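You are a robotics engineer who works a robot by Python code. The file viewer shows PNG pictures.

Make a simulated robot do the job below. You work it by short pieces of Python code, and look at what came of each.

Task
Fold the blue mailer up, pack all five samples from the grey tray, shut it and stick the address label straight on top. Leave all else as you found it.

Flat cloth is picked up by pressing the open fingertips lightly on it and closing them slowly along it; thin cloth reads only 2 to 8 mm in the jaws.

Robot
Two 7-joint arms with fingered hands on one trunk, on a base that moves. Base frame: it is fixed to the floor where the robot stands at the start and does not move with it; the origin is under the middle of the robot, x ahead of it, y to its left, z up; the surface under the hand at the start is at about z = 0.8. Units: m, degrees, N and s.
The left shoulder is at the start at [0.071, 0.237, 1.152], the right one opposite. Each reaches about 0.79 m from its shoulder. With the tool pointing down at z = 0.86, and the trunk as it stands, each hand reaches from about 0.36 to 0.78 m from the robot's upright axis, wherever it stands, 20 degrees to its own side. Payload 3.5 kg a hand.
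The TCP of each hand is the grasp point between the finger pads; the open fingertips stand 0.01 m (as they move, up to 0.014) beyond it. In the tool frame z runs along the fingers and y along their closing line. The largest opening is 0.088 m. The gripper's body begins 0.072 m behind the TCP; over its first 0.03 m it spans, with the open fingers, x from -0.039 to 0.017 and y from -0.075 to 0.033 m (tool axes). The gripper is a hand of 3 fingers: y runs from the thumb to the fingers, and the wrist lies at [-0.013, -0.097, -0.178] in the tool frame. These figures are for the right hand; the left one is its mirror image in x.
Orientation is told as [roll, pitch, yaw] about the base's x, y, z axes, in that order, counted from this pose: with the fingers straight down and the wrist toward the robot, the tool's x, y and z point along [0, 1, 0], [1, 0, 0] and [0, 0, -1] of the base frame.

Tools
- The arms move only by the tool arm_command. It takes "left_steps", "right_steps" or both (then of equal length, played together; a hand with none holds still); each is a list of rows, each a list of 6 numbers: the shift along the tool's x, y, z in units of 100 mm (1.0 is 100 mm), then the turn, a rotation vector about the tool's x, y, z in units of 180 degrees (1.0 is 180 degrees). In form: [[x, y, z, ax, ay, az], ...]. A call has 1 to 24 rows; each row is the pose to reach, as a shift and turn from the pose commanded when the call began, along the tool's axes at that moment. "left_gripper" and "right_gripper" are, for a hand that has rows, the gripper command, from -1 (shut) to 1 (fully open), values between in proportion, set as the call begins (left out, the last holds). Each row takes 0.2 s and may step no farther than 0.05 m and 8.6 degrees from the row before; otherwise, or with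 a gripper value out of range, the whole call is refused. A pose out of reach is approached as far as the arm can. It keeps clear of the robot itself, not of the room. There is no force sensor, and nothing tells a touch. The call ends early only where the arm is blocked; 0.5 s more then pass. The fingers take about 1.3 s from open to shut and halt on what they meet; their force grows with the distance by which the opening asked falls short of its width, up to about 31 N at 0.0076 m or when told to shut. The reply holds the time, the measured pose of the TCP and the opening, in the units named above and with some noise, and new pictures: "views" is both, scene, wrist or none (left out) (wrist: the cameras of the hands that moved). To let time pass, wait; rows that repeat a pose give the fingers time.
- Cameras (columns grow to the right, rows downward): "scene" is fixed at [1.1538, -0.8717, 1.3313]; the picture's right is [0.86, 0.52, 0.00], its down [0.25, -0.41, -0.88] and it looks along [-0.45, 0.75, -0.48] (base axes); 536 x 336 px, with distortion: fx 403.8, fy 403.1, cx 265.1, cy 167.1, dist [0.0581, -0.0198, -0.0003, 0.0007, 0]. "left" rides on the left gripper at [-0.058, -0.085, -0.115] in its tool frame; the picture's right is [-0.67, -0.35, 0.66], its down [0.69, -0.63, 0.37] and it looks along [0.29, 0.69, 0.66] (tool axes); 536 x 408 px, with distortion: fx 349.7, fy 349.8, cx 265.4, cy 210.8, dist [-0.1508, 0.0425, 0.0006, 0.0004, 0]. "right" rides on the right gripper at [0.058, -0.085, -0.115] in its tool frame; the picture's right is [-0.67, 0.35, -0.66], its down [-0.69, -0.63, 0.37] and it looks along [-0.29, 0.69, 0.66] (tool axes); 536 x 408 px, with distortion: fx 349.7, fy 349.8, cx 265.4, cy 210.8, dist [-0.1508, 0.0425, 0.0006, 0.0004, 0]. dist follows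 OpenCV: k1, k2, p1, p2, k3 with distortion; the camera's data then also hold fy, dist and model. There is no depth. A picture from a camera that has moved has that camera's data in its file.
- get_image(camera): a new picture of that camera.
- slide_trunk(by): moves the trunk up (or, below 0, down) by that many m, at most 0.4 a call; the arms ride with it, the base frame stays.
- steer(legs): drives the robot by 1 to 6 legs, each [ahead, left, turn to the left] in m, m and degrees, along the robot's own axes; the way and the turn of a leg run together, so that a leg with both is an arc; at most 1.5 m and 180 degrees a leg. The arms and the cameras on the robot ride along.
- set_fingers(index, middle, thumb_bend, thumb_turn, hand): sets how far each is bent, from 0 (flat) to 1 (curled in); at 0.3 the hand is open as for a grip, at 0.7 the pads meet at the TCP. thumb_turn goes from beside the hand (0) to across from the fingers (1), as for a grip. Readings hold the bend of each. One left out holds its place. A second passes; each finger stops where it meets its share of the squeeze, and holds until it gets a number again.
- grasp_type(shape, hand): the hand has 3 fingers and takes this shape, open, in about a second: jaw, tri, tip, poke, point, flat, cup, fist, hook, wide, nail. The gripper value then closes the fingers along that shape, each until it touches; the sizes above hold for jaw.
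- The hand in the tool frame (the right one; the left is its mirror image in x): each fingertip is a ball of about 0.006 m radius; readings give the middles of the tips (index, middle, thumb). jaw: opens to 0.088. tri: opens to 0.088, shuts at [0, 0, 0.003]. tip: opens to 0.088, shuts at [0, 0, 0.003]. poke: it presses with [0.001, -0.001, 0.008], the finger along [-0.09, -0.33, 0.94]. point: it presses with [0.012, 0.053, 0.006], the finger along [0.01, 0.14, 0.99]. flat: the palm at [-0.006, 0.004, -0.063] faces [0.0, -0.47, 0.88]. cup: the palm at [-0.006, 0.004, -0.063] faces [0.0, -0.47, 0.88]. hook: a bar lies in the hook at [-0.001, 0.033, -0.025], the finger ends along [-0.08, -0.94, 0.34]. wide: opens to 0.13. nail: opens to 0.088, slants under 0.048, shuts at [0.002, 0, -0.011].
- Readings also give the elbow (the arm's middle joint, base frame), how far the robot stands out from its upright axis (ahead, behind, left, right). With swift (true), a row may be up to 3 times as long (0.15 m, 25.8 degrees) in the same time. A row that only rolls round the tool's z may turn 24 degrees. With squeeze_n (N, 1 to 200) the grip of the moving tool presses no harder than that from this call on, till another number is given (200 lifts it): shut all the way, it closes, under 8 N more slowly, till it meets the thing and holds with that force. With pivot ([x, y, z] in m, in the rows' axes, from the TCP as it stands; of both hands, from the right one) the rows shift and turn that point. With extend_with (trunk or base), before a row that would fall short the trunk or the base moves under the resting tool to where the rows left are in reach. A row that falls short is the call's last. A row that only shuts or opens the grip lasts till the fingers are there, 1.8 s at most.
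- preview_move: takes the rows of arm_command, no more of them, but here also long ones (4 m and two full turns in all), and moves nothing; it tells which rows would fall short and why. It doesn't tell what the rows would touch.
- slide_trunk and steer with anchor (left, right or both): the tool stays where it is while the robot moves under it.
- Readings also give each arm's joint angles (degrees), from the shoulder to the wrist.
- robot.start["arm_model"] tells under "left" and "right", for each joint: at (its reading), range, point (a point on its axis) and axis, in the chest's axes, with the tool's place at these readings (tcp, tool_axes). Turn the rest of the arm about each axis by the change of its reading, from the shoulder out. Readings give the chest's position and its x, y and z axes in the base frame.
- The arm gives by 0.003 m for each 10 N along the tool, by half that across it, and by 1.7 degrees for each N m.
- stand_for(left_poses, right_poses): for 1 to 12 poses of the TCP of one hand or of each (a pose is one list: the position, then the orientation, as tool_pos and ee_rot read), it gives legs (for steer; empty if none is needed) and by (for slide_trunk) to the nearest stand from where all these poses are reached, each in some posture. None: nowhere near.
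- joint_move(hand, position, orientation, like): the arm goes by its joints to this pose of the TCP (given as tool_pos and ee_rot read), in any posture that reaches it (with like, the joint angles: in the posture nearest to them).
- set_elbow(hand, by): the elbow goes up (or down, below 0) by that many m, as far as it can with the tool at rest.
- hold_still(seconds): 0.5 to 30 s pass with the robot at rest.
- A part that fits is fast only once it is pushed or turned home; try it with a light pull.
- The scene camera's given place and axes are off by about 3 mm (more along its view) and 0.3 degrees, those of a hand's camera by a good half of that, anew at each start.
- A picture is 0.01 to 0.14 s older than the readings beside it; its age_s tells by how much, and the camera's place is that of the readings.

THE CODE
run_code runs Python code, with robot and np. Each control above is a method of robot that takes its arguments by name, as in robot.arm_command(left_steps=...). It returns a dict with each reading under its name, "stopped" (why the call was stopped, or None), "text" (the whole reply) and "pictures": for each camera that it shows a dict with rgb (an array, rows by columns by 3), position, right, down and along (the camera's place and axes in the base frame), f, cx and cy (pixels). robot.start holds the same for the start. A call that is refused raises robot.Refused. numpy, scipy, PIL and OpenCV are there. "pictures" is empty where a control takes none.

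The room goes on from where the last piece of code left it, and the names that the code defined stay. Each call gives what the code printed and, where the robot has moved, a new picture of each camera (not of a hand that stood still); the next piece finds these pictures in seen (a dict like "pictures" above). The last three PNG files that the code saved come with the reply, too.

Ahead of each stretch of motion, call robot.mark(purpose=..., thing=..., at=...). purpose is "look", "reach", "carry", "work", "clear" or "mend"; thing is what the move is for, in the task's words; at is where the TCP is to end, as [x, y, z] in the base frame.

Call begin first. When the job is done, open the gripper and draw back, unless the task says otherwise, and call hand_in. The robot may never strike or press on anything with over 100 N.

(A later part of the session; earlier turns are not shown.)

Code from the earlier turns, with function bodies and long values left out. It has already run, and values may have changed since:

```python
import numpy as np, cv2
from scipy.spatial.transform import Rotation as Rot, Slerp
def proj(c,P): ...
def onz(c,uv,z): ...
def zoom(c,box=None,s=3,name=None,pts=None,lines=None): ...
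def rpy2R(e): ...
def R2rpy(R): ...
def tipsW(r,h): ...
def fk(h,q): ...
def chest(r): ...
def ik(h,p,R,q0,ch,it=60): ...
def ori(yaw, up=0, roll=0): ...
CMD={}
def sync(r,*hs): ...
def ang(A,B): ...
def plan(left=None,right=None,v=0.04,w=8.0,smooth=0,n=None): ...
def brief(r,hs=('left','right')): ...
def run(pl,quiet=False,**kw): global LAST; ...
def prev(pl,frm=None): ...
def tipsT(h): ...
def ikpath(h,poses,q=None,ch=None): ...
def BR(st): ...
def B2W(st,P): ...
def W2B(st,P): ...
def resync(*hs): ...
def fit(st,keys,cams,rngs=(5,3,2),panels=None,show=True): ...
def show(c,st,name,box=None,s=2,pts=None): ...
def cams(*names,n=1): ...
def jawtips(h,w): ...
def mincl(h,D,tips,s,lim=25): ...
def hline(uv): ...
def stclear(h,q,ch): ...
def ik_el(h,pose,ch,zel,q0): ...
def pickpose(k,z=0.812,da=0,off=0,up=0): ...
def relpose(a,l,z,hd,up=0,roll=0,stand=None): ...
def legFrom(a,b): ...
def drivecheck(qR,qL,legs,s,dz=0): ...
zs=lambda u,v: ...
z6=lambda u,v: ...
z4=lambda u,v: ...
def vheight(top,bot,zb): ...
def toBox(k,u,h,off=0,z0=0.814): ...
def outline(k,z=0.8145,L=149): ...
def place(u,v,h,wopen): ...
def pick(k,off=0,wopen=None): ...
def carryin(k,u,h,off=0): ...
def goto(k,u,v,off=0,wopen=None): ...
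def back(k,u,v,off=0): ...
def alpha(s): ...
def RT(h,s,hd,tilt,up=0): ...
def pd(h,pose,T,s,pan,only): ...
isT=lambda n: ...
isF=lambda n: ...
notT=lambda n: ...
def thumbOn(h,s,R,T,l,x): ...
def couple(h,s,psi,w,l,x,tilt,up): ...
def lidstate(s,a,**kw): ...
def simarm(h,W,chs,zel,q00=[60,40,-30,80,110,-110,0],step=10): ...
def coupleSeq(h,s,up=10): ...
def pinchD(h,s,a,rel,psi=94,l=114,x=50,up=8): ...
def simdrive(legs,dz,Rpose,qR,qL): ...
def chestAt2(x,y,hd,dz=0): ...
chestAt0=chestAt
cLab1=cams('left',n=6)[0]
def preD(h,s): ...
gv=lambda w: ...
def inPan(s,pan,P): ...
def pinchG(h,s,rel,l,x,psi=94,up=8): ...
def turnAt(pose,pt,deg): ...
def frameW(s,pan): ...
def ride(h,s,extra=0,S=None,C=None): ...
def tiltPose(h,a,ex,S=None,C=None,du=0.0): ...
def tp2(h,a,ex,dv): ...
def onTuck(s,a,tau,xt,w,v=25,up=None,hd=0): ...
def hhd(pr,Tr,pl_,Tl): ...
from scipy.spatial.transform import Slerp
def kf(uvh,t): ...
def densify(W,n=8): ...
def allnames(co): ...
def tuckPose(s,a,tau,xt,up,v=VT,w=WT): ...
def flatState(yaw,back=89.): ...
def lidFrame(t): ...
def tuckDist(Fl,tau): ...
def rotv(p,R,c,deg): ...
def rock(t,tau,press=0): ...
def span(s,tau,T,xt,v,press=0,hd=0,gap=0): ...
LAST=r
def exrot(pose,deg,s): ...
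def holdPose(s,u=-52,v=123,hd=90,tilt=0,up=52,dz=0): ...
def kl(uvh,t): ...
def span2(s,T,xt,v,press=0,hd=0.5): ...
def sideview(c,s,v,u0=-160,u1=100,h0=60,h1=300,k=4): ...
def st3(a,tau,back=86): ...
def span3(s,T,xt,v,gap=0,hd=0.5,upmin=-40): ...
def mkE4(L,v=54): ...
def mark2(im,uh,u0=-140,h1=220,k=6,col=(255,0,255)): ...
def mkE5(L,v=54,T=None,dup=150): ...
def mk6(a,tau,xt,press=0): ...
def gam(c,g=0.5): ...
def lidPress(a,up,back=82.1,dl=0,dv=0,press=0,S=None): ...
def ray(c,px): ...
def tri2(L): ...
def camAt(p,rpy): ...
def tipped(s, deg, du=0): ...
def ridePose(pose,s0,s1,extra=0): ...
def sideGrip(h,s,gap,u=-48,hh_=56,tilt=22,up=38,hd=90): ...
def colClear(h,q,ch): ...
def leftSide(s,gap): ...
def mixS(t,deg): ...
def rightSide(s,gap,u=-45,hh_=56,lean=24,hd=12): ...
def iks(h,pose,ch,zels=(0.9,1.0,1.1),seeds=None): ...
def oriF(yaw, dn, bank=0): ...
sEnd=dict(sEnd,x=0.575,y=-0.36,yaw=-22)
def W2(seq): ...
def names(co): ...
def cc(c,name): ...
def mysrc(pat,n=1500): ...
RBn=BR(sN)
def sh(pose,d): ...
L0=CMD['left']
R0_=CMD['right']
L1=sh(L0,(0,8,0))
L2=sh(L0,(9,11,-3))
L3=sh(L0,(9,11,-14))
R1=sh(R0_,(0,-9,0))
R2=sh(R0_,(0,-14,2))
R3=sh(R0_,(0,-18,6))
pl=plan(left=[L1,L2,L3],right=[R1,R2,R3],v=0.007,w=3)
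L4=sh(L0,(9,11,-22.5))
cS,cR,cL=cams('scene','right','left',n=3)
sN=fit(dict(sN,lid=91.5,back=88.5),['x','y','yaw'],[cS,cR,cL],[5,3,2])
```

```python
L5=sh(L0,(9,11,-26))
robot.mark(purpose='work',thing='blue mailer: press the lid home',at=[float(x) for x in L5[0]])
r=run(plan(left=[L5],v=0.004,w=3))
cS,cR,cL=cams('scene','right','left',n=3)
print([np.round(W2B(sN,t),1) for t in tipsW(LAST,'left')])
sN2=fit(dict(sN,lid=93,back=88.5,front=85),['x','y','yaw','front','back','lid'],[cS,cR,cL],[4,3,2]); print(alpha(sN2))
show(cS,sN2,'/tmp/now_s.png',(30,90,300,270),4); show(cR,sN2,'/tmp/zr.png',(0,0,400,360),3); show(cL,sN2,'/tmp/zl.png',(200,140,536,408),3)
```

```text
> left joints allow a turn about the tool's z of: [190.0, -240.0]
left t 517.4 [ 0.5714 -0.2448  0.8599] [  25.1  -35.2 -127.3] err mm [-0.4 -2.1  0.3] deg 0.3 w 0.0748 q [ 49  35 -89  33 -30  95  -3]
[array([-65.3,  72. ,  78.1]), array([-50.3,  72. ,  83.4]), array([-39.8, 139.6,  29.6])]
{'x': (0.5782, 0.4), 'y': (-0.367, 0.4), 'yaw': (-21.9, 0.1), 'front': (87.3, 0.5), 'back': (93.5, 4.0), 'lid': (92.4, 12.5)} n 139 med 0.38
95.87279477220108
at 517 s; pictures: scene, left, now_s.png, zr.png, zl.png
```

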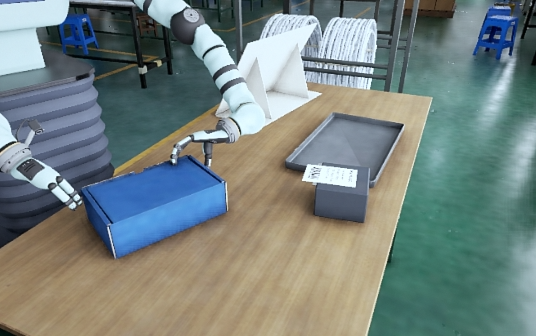

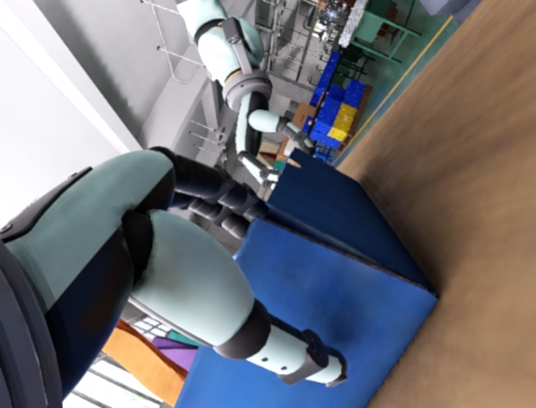

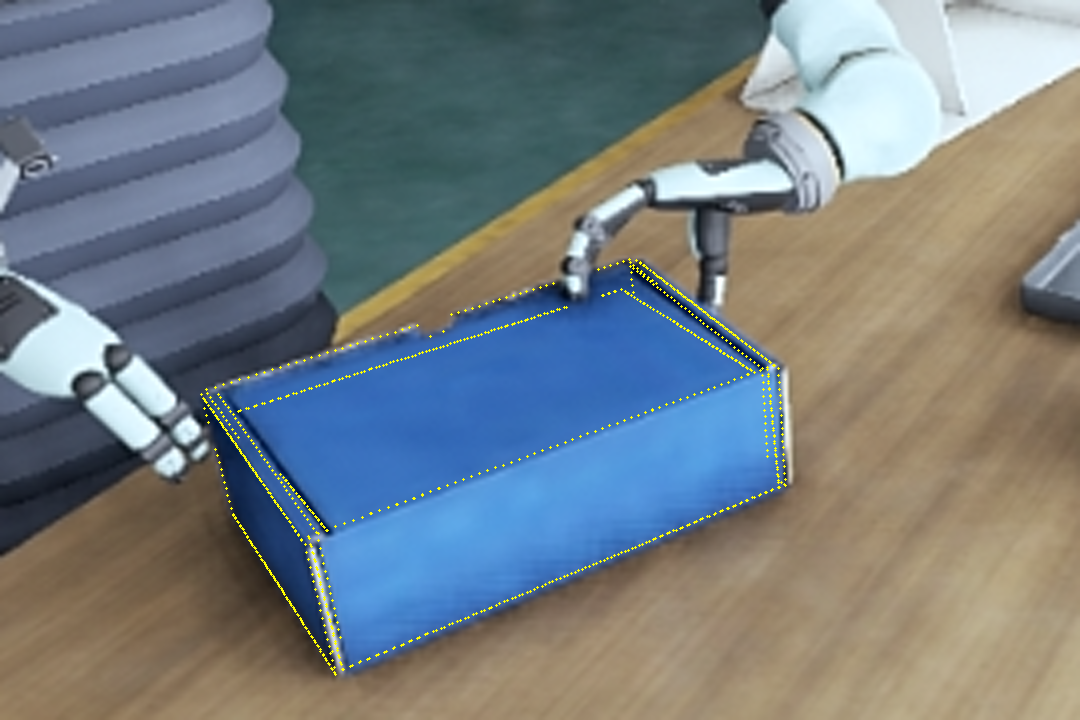

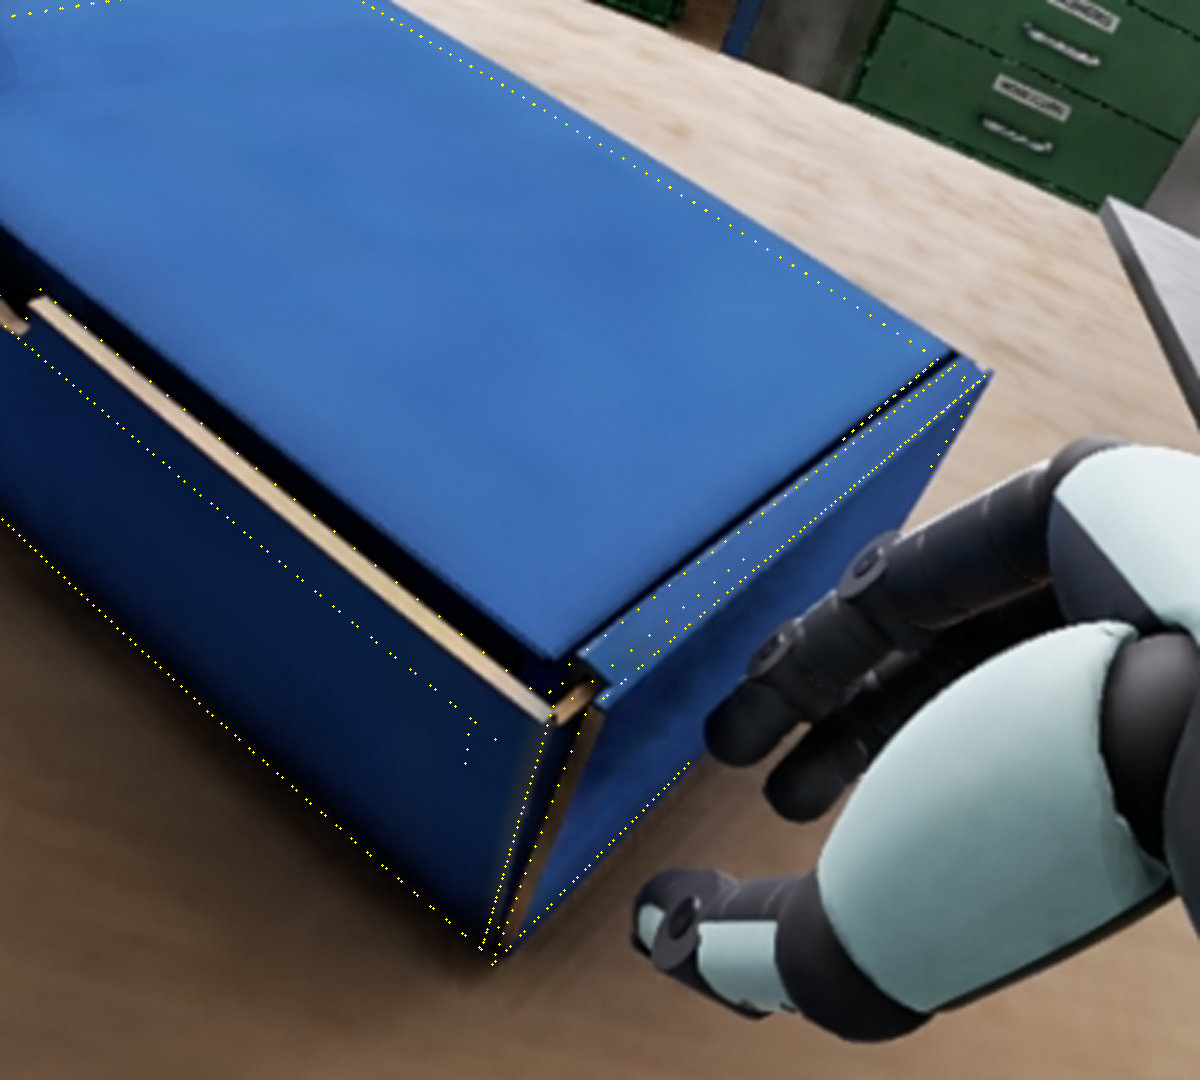

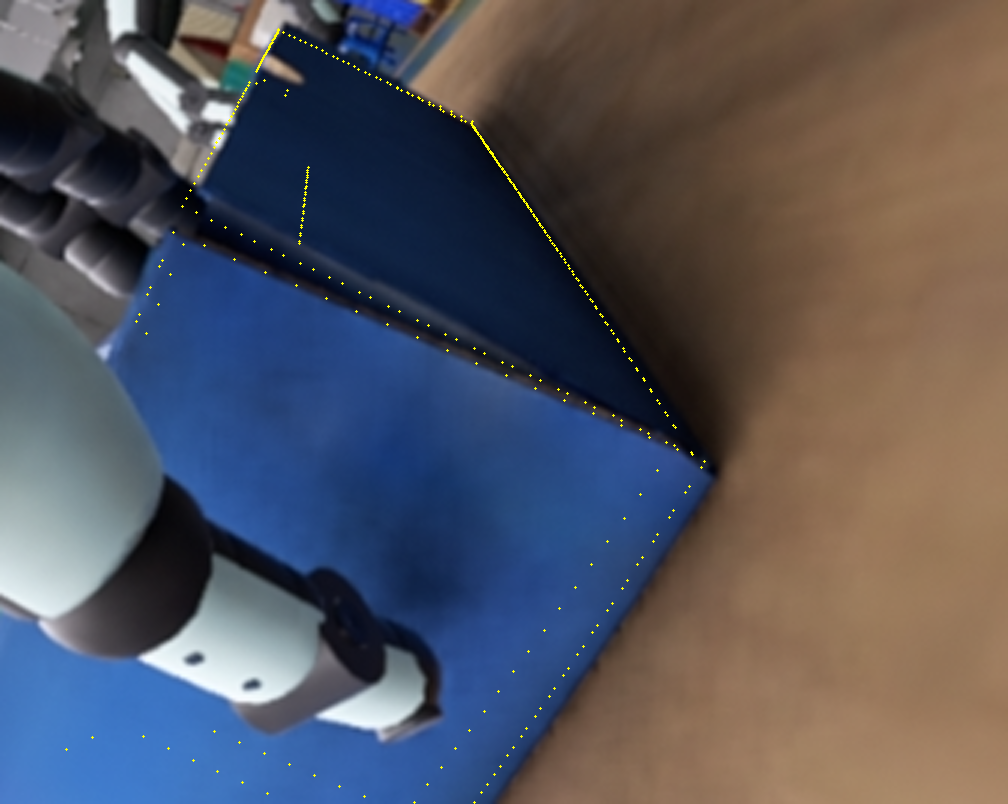

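```python
sN=dict(sN,x=0.5785,y=-0.365,yaw=-21.7,lid=92.5,back=88.5,front=85.5)
RBn=BR(sN)
Rpress=ori(58,10,0)
Wait=(B2W(sN,(30,-105,150)),Rpress)
Rc=CMD['right']
sl=Slerp([0,1],Rot.from_matrix([Rc[1],Rpress]))
WRt=[(Rc[0]+RBn@np.array([0,-0.012,0.035]),sl(0.15).as_matrix()),(B2W(sN,(-25,-150,135)),sl(0.55).as_matrix()),Wait]
Lc=CMD['left']
Rpick=oriF(15,0)
print('left turn needed',ang(Lc[1],Rpick), Rot.from_matrix(Rpick@Lc[1].T).as_rotvec(degrees=True))
WLt=[sh(Lc,(0,2,18)),sh(Lc,(0,12,60)),sh(Lc,(5,30,115))]
pl=plan(left=WLt,right=WRt,v=0.03,w=8,smooth=1)
print(len(pl['left'])); print(prev(pl))
print(mincl('right',pl['right'],tipsT('right'),sN,20)); print(mincl('left',pl['left'],tipsT('left'),sN,20))
for h in ('left','right'):
    o_=ikpath(h,pl[h]); print(h,np.round(o_[-1][0]),max(e for q,e in o_))
print(min(stclear('left',q,chest(LAST)) for q,e in ikpath('left',pl['left'])))
```

```text
left turn needed 125.54263731556176 [ 90.7936 -86.4347  -6.8204]
10
every row is in reach
left fingertips at the last pose, as now bent (base frame): [[0.561, -0.247, 0.996], [0.574, -0.252, 1.001], [0.609, -0.192, 0.948]]
right fingertips at the last pose, as now bent (base frame): [[0.572, -0.458, 0.954], [0.584, -0.465, 0.954], [0.559, -0.488, 0.949]]
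{'eFR': (14.9, 'i3', 0), 'outR': (11.3, 'i3', 0), 'strR': (12.8, 'i3', 0), 'inR': (18.3, 'i3', 0)}
{'front': (14.0, 'i3', 0), 'lid': (4.7, 'i3', 0), 'tuck': (8.6, 'i3', 0), 'eFL': (14.4, 't2', 0), 'outL': (10.9, 't2', 0), 'inL': (17.9, 't2', 0)}
left [ 56.  55. -87.  62. -27.  85.  11.] 0.00019907069950044753
right [  85.   39. -116.   84.    4.   11.   80.] 1.9043220531396554e-05
0.11008916375400607
at 517 s; pictures: scene
```

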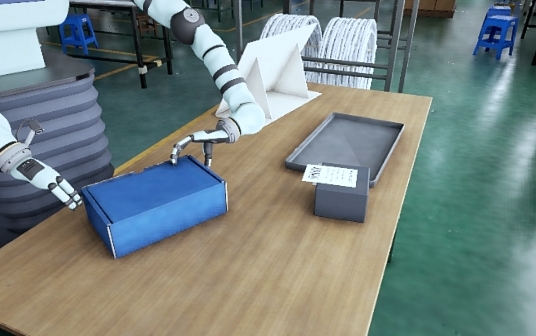

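```python
robot.mark(purpose='clear',thing='blue mailer (shut)',at=[float(x) for x in WLt[-1][0]])
r=run(pl)
cS,cR,cL=cams('scene','right','left',n=4)
sN2=fit(dict(sN,lid=91.5),['x','y','yaw'],[cS,cR,cL],[5,3,2]); print(alpha(sN2))
show(cS,sN2,'/tmp/now_s.png',(30,90,300,270),4); show(cR,sN2,'/tmp/zr.png',None,2); show(cL,sN2,'/tmp/zl.png',None,2)
```

```text
> left joints allow a turn about the tool's z of: [200.0, -190.0]
  > right joints allow a turn about the tool's z of: [120.0, -90.0]
left t 519.9 [ 0.5873 -0.2192  0.9755] [  25.2  -35.2 -127.4] err mm [-0.3 -2.6  0.9] deg 0.2 w 0.0755 q [ 57  56 -89  64 -25  83  11]
right t 519.9 [ 0.5688 -0.4761  0.9546] [-0.2 -9.8 58.3] err mm [ 1.2 -2.4  1.8] deg 0.4 w 0.0224 q [  86   40 -117   85    7   10   77]
{'x': (0.5786, 0.3), 'y': (-0.3669, 0.4), 'yaw': (-21.7, 0.2)} n 137 med 0.49
90.0
at 520 s; pictures: scene, right, left, now_s.png, zr.png, zl.png
```

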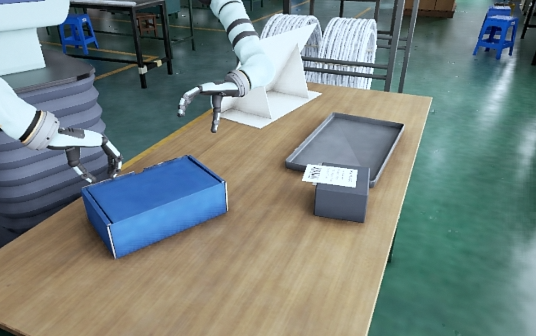

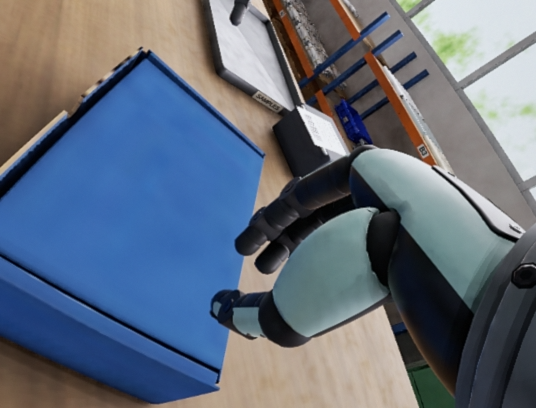

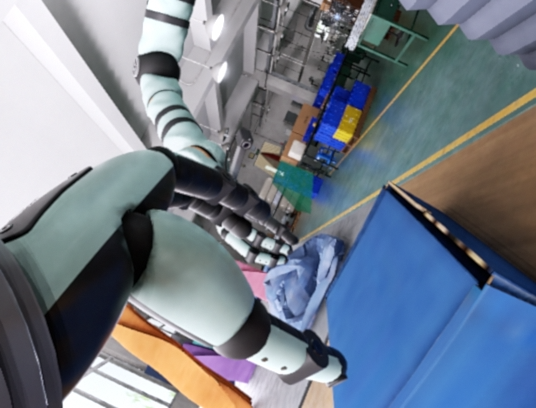

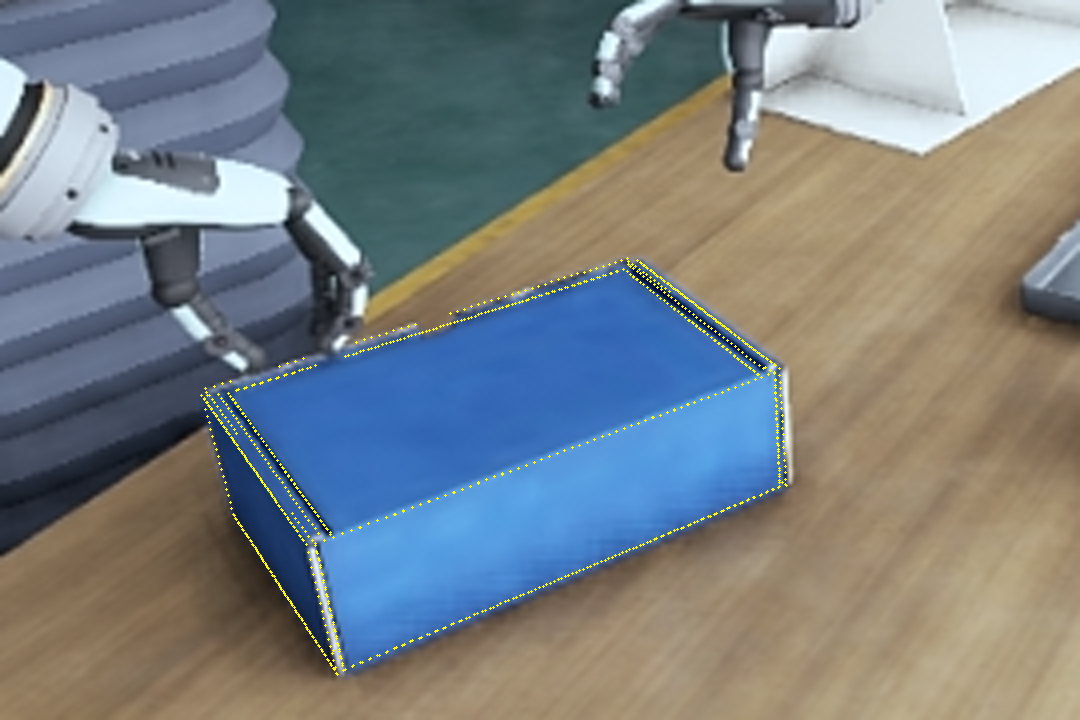

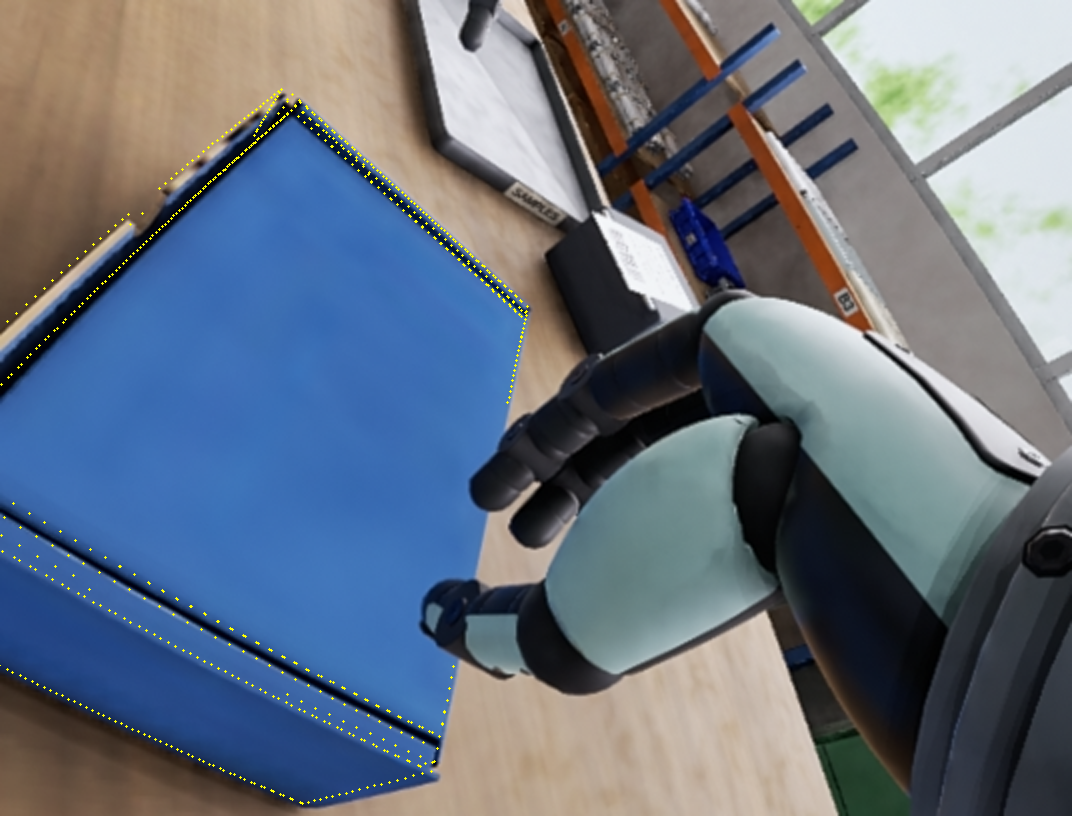

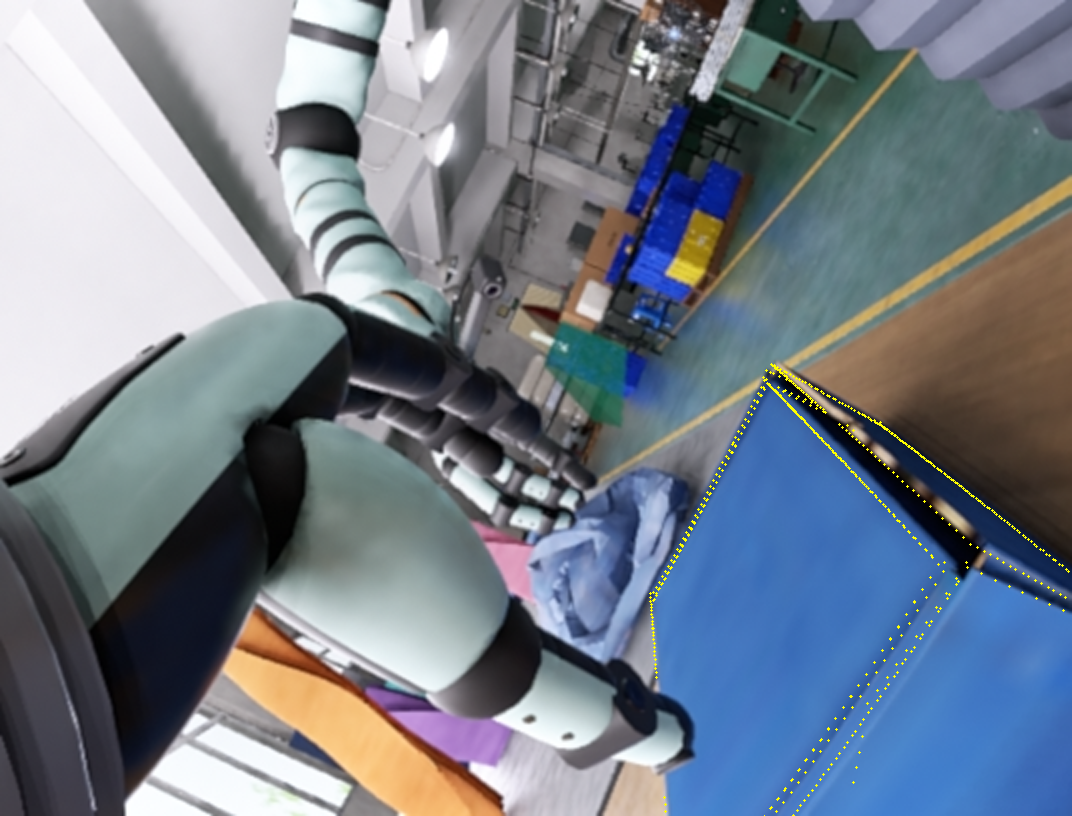

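```python
sB=dict(sN2,lid=92.5)
cS,cR=cams('scene','right',n=10)
zoom(cS,(290,150,385,230),11,'/tmp/l1.png'); zoom(cR,(262,90,362,190),10,'/tmp/l2.png')
print(cLab1['position'], proj(cLab1,np.array([[0.87,-0.13,0.875]])))
px=np.array(proj(cLab1,np.array([[0.87,-0.13,0.875]]))).ravel()[:2]
zoom(cLab1,(max(0,int(px[0])-80),max(0,int(px[1])-70),min(536,int(px[0])+80),min(408,int(px[1])+70)),7,'/tmp/l3.png')
```

```text
[ 0.3819 -0.032   1.2057] [[275.8678 113.6529]]
at 520 s; pictures: l1.png, l2.png, l3.png
```

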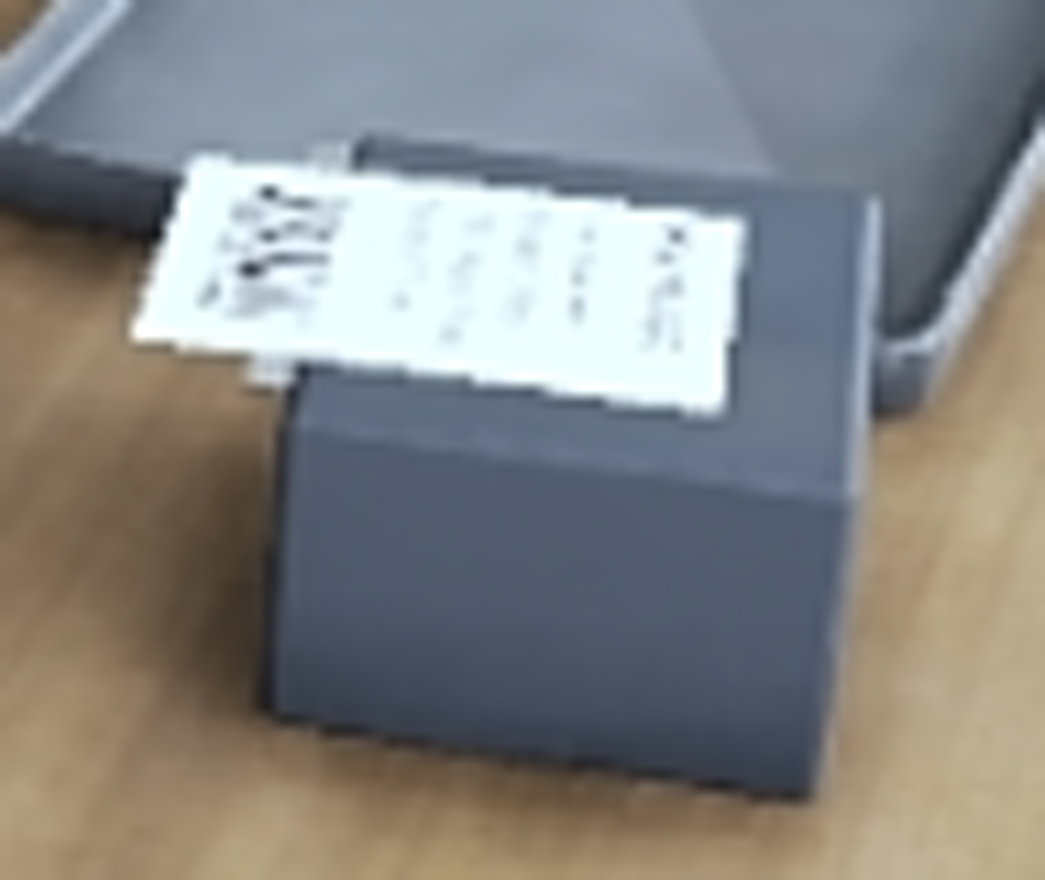

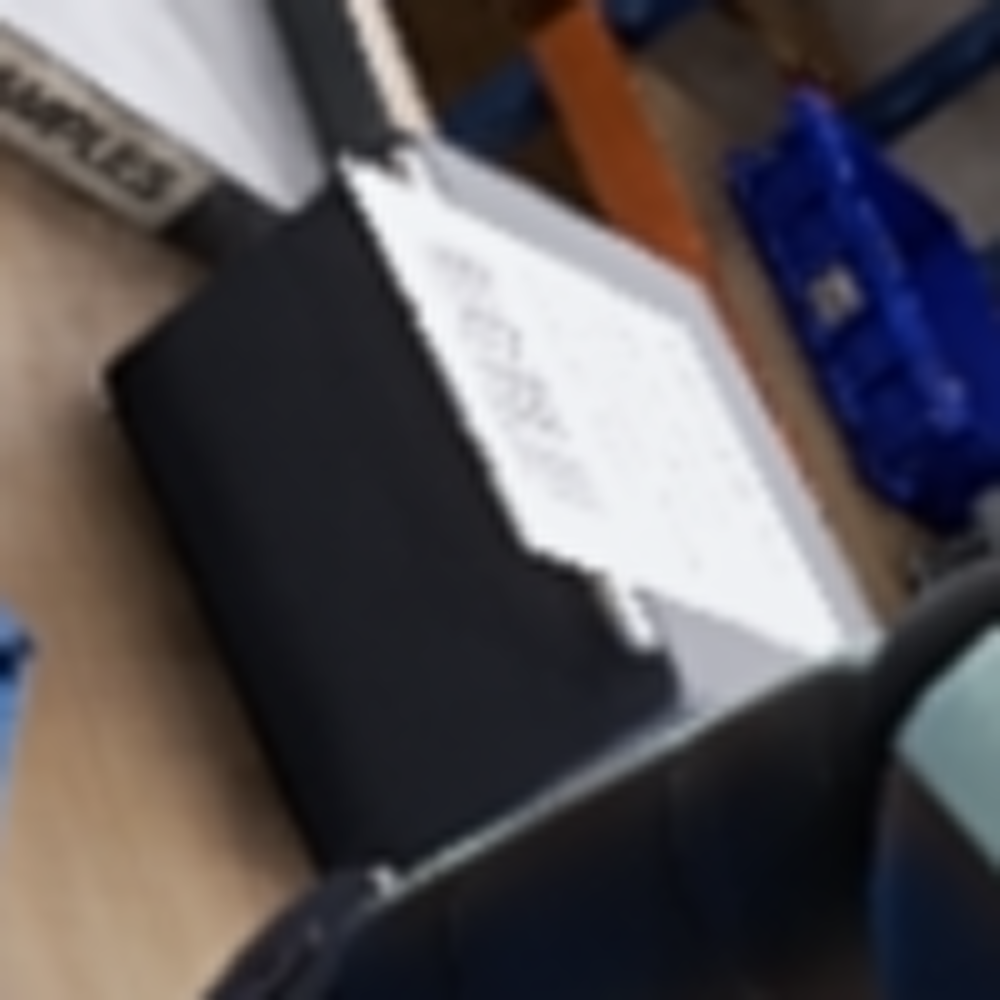

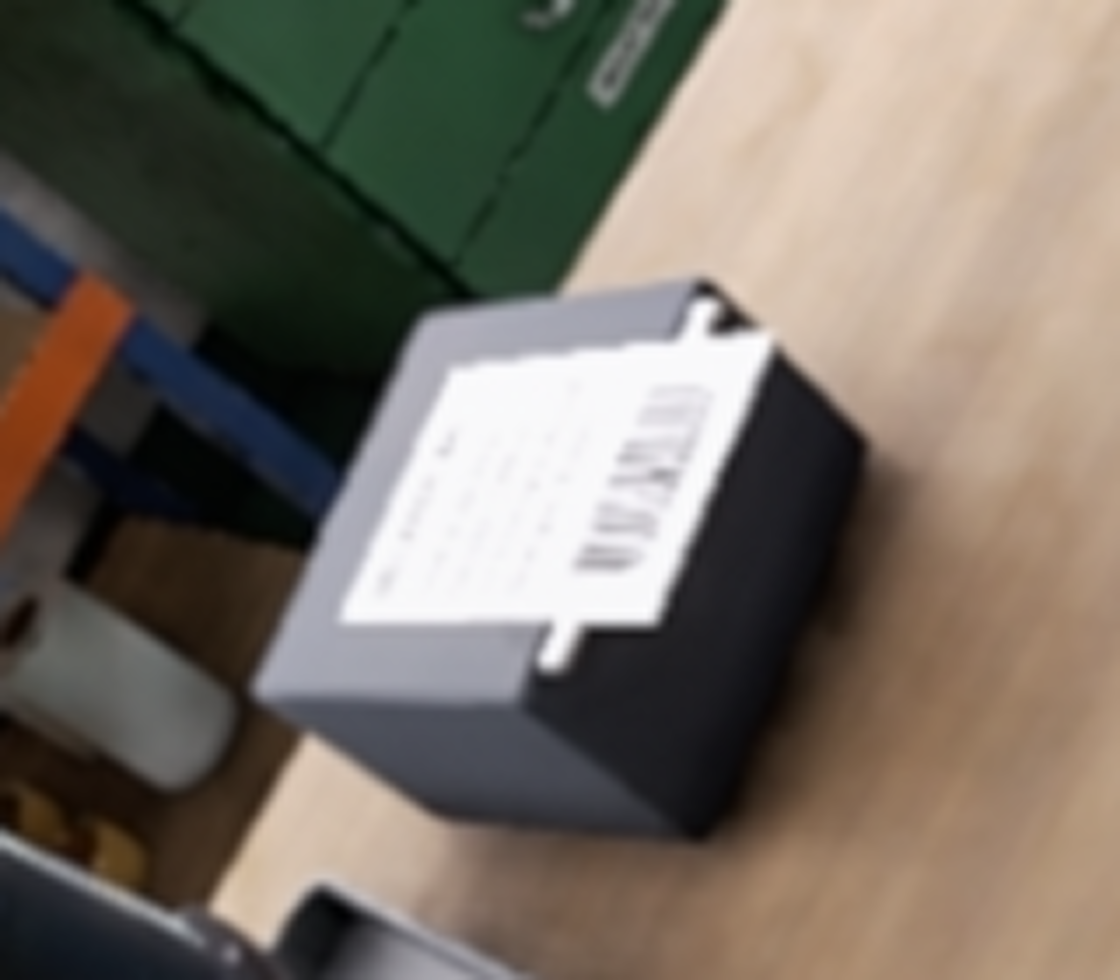

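```python
def zp(box0,s,xy): return (box0[0]+xy[0]/s-0.5,box0[1]+xy[1]/s-0.5)
b1=(290,150); b2=(262,90); b3=(int(px[0])-80,int(px[1])-70)
pts={'NL':[(cS,zp(b1,11,(191,153))),(cR,zp(b2,10,(338,155))),(cLab1,zp(b3,7,(660,624)))],
'NR':[(cS,zp(b1,11,(131,341))),(cR,zp(b2,10,(525,548))),(cLab1,zp(b3,7,(777,332)))],
'FL':[(cS,zp(b1,11,(748,217))),(cR,zp(b2,10,(682,325))),(cLab1,zp(b3,7,(339,622)))],
'FR':[(cS,zp(b1,11,(724,413))),(cLab1,zp(b3,7,(452,368)))],
'barL':[(cS,zp(b1,11,(330,148))),(cR,zp(b2,10,(402,152))),(cLab1,zp(b3,7,(548,668)))],
'barR':[(cS,zp(b1,11,(268,380))),(cR,zp(b2,10,(645,643))),(cLab1,zp(b3,7,(706,300)))],
'blkFL':[(cS,zp(b1,11,(362,140))),(cLab1,zp(b3,7,(523,703)))],
'blkFR':[(cS,zp(b1,11,(292,420))),(cLab1,zp(b3,7,(697,280)))]}
LB={}
for k,v in pts.items():
    P=tri2(v); LB[k]=P
    print(k,np.round(P,4),[np.round(np.array(proj(c,P[None])).ravel()[:2]-np.array(p_),1).tolist() for c,p_ in v])
ax=(LB['FL']+LB['FR']-LB['NL']-LB['NR'])/2; print('len',np.linalg.norm(ax),'yaw',np.degrees(np.arctan2(ax[1],ax[0])))
wd=(LB['NL']+LB['FL']-LB['NR']-LB['FR'])/2; print('wid',np.linalg.norm(wd),'yaw',np.degrees(np.arctan2(wd[1],wd[0]))-90)
NC=(LB['NL']+LB['NR'])/2; ex=ax/np.linalg.norm(ax); print(NC)
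for k in LB: print(k,round((LB[k]-NC)@ex*1000,1),round((LB[k]-NC)@(wd/np.linalg.norm(wd))*1000,1))
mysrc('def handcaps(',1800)
```

```text
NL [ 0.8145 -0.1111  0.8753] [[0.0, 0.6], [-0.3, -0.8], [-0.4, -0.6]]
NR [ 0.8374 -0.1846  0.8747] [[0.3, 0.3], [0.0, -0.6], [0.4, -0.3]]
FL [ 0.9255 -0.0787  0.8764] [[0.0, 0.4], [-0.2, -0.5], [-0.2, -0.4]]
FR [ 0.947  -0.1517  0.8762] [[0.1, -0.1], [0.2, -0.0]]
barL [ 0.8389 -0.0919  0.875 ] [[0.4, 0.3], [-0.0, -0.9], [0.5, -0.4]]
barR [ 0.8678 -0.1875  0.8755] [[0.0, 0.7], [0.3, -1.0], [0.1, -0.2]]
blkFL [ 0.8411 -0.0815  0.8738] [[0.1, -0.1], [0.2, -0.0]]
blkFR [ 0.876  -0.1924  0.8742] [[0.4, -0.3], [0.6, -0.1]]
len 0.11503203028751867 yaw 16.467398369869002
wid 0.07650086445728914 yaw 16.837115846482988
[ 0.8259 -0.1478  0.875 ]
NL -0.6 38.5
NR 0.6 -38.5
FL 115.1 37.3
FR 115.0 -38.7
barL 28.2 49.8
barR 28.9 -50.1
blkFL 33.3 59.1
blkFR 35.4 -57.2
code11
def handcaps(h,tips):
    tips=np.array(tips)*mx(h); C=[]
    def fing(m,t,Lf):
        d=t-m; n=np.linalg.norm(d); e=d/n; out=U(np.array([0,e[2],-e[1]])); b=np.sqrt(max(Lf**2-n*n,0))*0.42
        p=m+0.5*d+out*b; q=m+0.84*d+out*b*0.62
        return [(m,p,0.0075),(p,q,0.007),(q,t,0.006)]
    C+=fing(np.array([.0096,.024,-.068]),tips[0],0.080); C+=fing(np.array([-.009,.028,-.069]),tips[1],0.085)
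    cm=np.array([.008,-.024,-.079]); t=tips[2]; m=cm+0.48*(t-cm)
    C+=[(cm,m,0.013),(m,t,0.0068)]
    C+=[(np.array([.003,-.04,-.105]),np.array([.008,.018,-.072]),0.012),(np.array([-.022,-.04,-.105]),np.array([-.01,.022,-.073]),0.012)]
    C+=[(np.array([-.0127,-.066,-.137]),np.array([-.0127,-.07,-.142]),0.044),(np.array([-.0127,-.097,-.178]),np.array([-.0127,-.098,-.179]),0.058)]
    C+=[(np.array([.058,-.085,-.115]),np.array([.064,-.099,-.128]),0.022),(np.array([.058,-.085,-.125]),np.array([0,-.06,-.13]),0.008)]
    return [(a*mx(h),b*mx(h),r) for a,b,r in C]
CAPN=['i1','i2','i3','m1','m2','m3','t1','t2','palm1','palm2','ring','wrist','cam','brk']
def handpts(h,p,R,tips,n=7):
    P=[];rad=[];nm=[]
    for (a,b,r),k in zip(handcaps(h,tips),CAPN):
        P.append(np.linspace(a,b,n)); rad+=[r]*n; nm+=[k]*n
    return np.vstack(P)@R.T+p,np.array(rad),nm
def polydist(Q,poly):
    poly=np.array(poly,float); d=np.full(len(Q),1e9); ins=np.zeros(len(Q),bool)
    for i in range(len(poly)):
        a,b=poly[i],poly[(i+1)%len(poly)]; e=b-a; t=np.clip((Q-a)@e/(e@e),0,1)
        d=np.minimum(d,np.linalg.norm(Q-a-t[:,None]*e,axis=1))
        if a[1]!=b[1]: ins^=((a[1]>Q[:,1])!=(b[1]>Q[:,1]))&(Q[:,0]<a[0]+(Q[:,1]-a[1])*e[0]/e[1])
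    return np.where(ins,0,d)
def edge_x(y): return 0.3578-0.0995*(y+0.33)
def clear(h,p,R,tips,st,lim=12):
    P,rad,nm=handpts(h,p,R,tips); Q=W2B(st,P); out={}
at 520 s; pictures: none, as the robot has not moved
```

```python
LY=16.6; exL=np.array([np.cos(np.radians(LY)),np.sin(np.radians(LY)),0]); NC=np.array([0.8259,-0.1478,0.8752])
Rpick=oriF(LY,0); Pick=(NC+exL*0.010,Rpick); Pre=(Pick[0]-exL*0.06+np.array([0,0,0.003]),Rpick)
chN=chestAt0(0.0983,-0.3295,-12.2,0.03)
def simpath(h,poses,q,ch):
    o_=ikpath(h,poses,q,ch); return np.array([q for q,e in o_]),np.array([e for q,e in o_])
qs={}
for h in ('left','right'):
    q=np.array(LAST[h+'_joint angles'],float)
    for dz in np.linspace(0.15,0.03,7):
        q,e=ik(h,*CMD[h],q,chestAt0(0.0983,-0.3295,-12.2,dz))
    qs[h]=q; print(h,np.round(q),e,colClear(h,q,chN),stclear(h,q,chN))
Lc=CMD['left']; sl=Slerp([0,1],Rot.from_matrix([Lc[1],Rpick]))
W=[(np.array([0.64,-0.20,0.985]),sl(0.3).as_matrix()),(np.array([0.71,-0.18,0.96]),sl(0.7).as_matrix()),(Pre[0]+np.array([-0.02,-0.005,0.025]),sl(0.95).as_matrix()),Pre]
pl=plan(left=W,v=0.035,w=8,smooth=1)
Q,E=simpath('left',pl['left'],qs['left'],chN)
for q,e in zip(Q,E): print(np.round(q).astype(int),round(e,4),colClear('left',q,chN)[0],round(stclear('left',q,chN),3))
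print(mincl('left',pl['left'],jawtips('left',0.06),sB,40))
```

```text
left [ 70.  79. -84.  92. -22.  74.  25.] 2.9974591248732415e-06 (np.float64(0.338), array([ 0.643, -0.039,  1.054]), array([0.429, 0.104, 1.183])) 0.06753364097930534
right [ 115.   51. -125.  106.   12.    6.   87.] 4.666963139321971e-05 (np.float64(0.216), array([ 0.511, -0.588,  1.111]), array([ 0.354, -0.736,  1.3  ])) 0.6896441095775914
[ 72  80 -85  93 -25  72  27] 0.0 0.338 0.076
[ 76  81 -86  94 -30  68  31] 0.0 0.335 0.089
[ 80  81 -88  95 -36  64  36] 0.0 0.331 0.103
[ 85  82 -90  97 -43  61  41] 0.0 0.326 0.116
[ 89  82 -92  99 -51  58  46] 0.0 0.32 0.129
[ 92  81 -95 100 -59  55  52] 0.0 0.312 0.14
[ 96  80 -98 102 -68  52  59] 0.0 0.303 0.149
[  99   78 -101  103  -78   50   66] 0.0 0.294 0.158
[ 101   76 -104  105  -89   49   74] 0.0 0.285 0.167
[ 103   74 -107  106 -101   50   82] 0.0 0.276 0.174
[ 104   71 -109  107 -114   51   90] 0.0 0.267 0.181
[ 104   68 -112  107 -126   54   96] 0.0 0.259 0.185
[ 103   64 -115  105 -138   57  103] 0.0001 0.254 0.189
[ 103   58 -119  103 -148   60  109] 0.0001 0.249 0.197
[ 105   50 -129   99 -155   61  118] 0.0004 0.243 0.225
[ 104   43 -136   93 -160   63  124] 0.0006 0.237 0.241
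[ 102   39 -138   88 -161   63  126] 0.0007 0.233 0.244
{'table': (19.8, 'm1', 16), 'outL': (33.4, 'ring', 16), 'strL': (32.9, 'ring', 16), 'inL': (37.2, 'ring', 16)}
at 520 s; pictures: none, as the robot has not moved
```

```python
robot.mark(purpose='reach',thing='address label',at=[float(x) for x in Pick[0]])
r=robot.slide_trunk(by=-0.12,anchor='both'); LAST=r; brief(r); sync(r,'left','right')
chN=chest(r); print(chN[0],r['left_elbow'],r['right_elbow'])
q0=np.array(r['left_joint angles'],float)
PreH=(Pick[0]-exL*0.075+np.array([0,0,0.045]),oriF(LY,5))
for zel in (1.05,1.1,1.15,1.2):
    qT,e=ik_el('left',PreH,chN,zel,np.array([66,45,-80,75,37,-66,-63.]))
    print(zel,np.round(qT),round(e,4))
    P_=[]
    for t in np.linspace(0,1,13):
        q=q0+(qT-q0)*t; pp,RR,_,_=fk('left',q); P_.append((chN[1]@pp+chN[0],chN[1]@RR,stclear('left',q,chN)))
    print(np.round([p[0] for p in P_[::2]],3).tolist(),'stand',round(min(p[2] for p in P_),3),mincl('left',[p[:2] for p in P_],tipsT('left'),sB,60))
```

```text
left t 522.4 [ 0.5872 -0.2191  0.9743] [  25.4  -35.1 -127.4] err mm [-0.4 -2.5 -0.3] deg 0.2 w 0.0755 q [ 70  76 -86  90 -21  74  25]
right t 522.4 [ 0.5688 -0.4744  0.9552] [-0.3 -9.8 58.1] err mm [ 1.2 -0.7  2.4] deg 0.4 w 0.0224 q [ 113   50 -125  104   10    8   88]
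[ 0.1036 -0.3257  1.1813] [0.4251, 0.1042, 1.1844] [0.3436, -0.7336, 1.3022]
1.05 [ 52.  46. -53.  93.  46. -97. -67.] 0.0
[[0.585, -0.218, 0.977], [0.664, -0.263, 0.967], [0.734, -0.275, 0.966], [0.782, -0.26, 0.961], [0.8, -0.228, 0.948], [0.79, -0.194, 0.932], [0.764, -0.166, 0.92]] stand 0.057 {'outL': (55.4, 'palm2', 10), 'strL': (56.2, 'palm2', 10), 'back': (59.6, 'palm2', 10), 'eBL': (59.1, 'palm2', 10)}
1.1 [ 63.  52. -70.  94.  52. -92. -58.] 0.0
[[0.585, -0.218, 0.977], [0.661, -0.256, 0.965], [0.729, -0.265, 0.958], [0.775, -0.249, 0.948], [0.794, -0.219, 0.935], [0.786, -0.189, 0.923], [0.764, -0.166, 0.92]] stand 0.067 {'back': (58.4, 'i1', 7), 'eBL': (58.3, 'm1', 9), 'outL': (55.1, 'palm2', 10), 'strL': (55.6, 'palm2', 10)}
1.15 [ 76.  54. -88.  94.  56. -85. -50.] 0.0
[[0.585, -0.218, 0.977], [0.656, -0.253, 0.962], [0.72, -0.262, 0.95], [0.765, -0.248, 0.937], [0.785, -0.22, 0.923], [0.781, -0.19, 0.916], [0.764, -0.166, 0.92]] stand 0.068 {'back': (45.6, 'i1', 7), 'lid': (49.5, 'i1', 7), 'dustL': (51.1, 'i1', 7), 'eBL': (46.4, 'i1', 7), 'outL': (44.2, 'i1', 7), 'strL': (46.2, 'i1', 7), 'inL': (49.7, 'i1', 7)}
1.2 [  89.   52. -108.   94.   59.  -76.  -42.] 0.0
[[0.585, -0.218, 0.977], [0.648, -0.255, 0.958], [0.706, -0.268, 0.94], [0.748, -0.258, 0.922], [0.77, -0.231, 0.908], [0.773, -0.197, 0.906], [0.764, -0.166, 0.92]] stand 0.068 {'back': (24.1, 'i1', 7), 'lid': (26.6, 'i1', 7), 'dustL': (28.5, 'i1', 7), 'strL': (25.8, 'i1', 7), 'inL': (28.0, 'i1', 7), 'eBL': (25.3, 'i1', 7), 'outL': (23.6, 'i1', 8), 'table': (57.3, 'i2', 10)}
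at 522 s; pictures: scene
```

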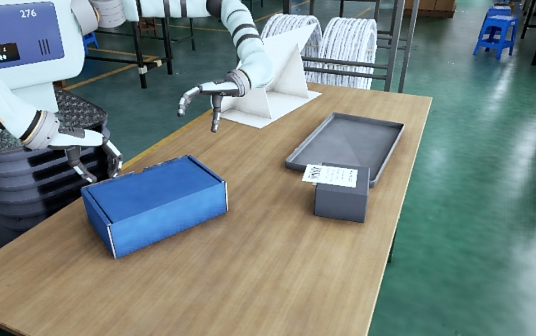

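```python
qT,e=ik_el('left',PreH,chN,1.1,np.array([66,45,-80,75,37,-66,-63.]))
print(R2rpy(PreH[1]), ang(rpy2R(R2rpy(PreH[1])),PreH[1]))
robot.mark(purpose='reach',thing='address label',at=[float(x) for x in Pick[0]])
r=robot.joint_move(hand='left',position=[float(x) for x in PreH[0]],orientation=[float(x) for x in R2rpy(PreH[1])],like=[float(x) for x in qT])
LAST=r; CMD['left']=PreH; brief(r); resync('left')
cS,cL=cams('scene','left',n=4)
lab=[LB[k] for k in ('NL','NR','FR','FL')]
zoom(cL,None,2,'/tmp/zl.png',pts=lab+[LB['barL'],LB['barR']]); zoom(cS,(170,60,400,240),4,'/tmp/now_s.png')
```

```text
[   0.    85.  -163.4] 2.1275825028392555e-14
left t 525.4 [ 0.7634 -0.167   0.9207] [   1.5   85.  -162. ] err mm [-0.2 -0.6  0.5] deg 0.2 w 0.0755 q [ 63  52 -69  95  52 -93 -58]
right t 525.4 [ 0.5677 -0.4752  0.9536] [-0.2 -9.8 58.1] err mm [-1.1 -0.8 -1.6] deg 0.1 w 0.0224 q [ 113   51 -125  104   10    8   88]
left aim shift mm [0.  0.1 0. ] 0.6
at 525 s; pictures: scene, left, zl.png, now_s.png
```

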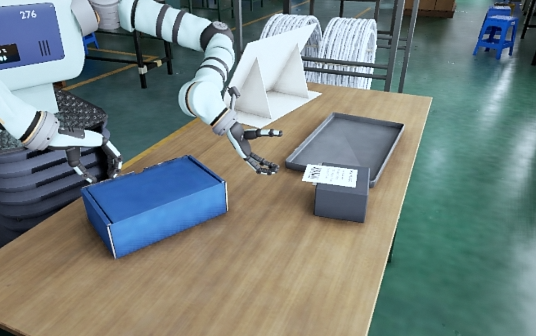

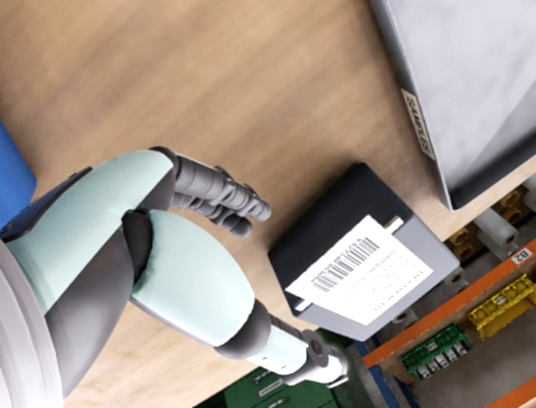

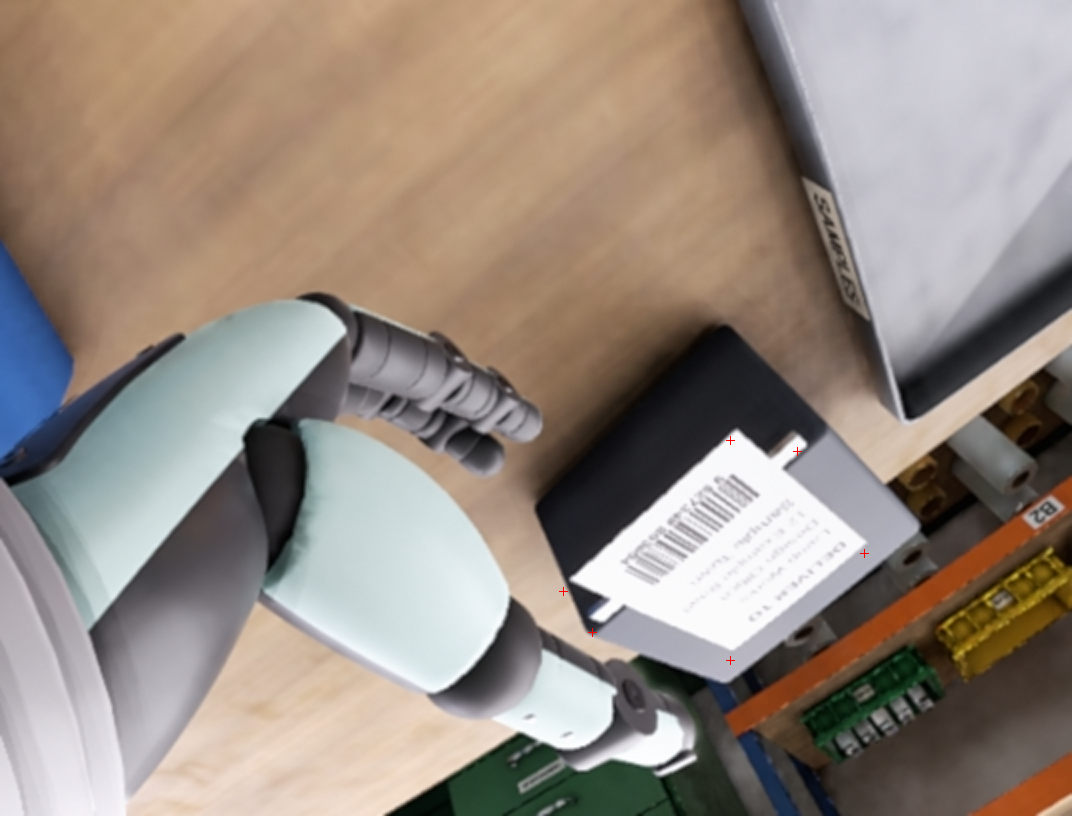

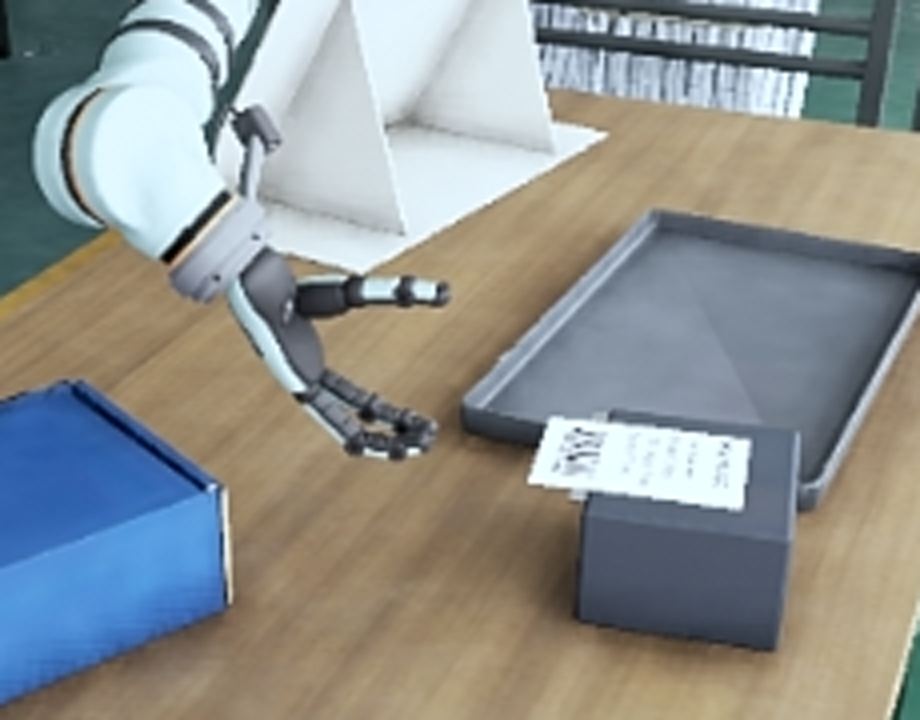

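```python
pl_={'NL':(737,429),'NR':(569,579),'FL':(867,541),'FR':(734,650),'barL':(801,440),'barR':(597,620)}
for k,v in pl_.items():
    q_=zp((0,0),2,v)
    P=tri2([pts[k][0],(cL,q_)]); P2=tri2(pts[k]+[(cL,q_)]); print(k,np.round(P,4),np.round(P2,4),np.round(onz(cL,q_,0.8752),4))
zoom(cL,(180,170,400,400),4,'/tmp/zl.png',pts=list(tipsW(LAST,'left')))
```

```text
Traceback (most recent call last):
  File "code304", line 5, in <module>
    P=tri2([pts[k][0],(cL,q_)]); P2=tri2(pts[k]+[(cL,q_)]); print(k,np.round(P,4),np.round(P2,4),np.round(onz(cL,q_,0.8752),4))
                                                                                                          ~~~^^^^^^^^^^^^^^
IndexError: too many indices for array: array is 1-dimensional, but 2 were indexed
at 525 s; pictures: none, as the robot has not moved
```

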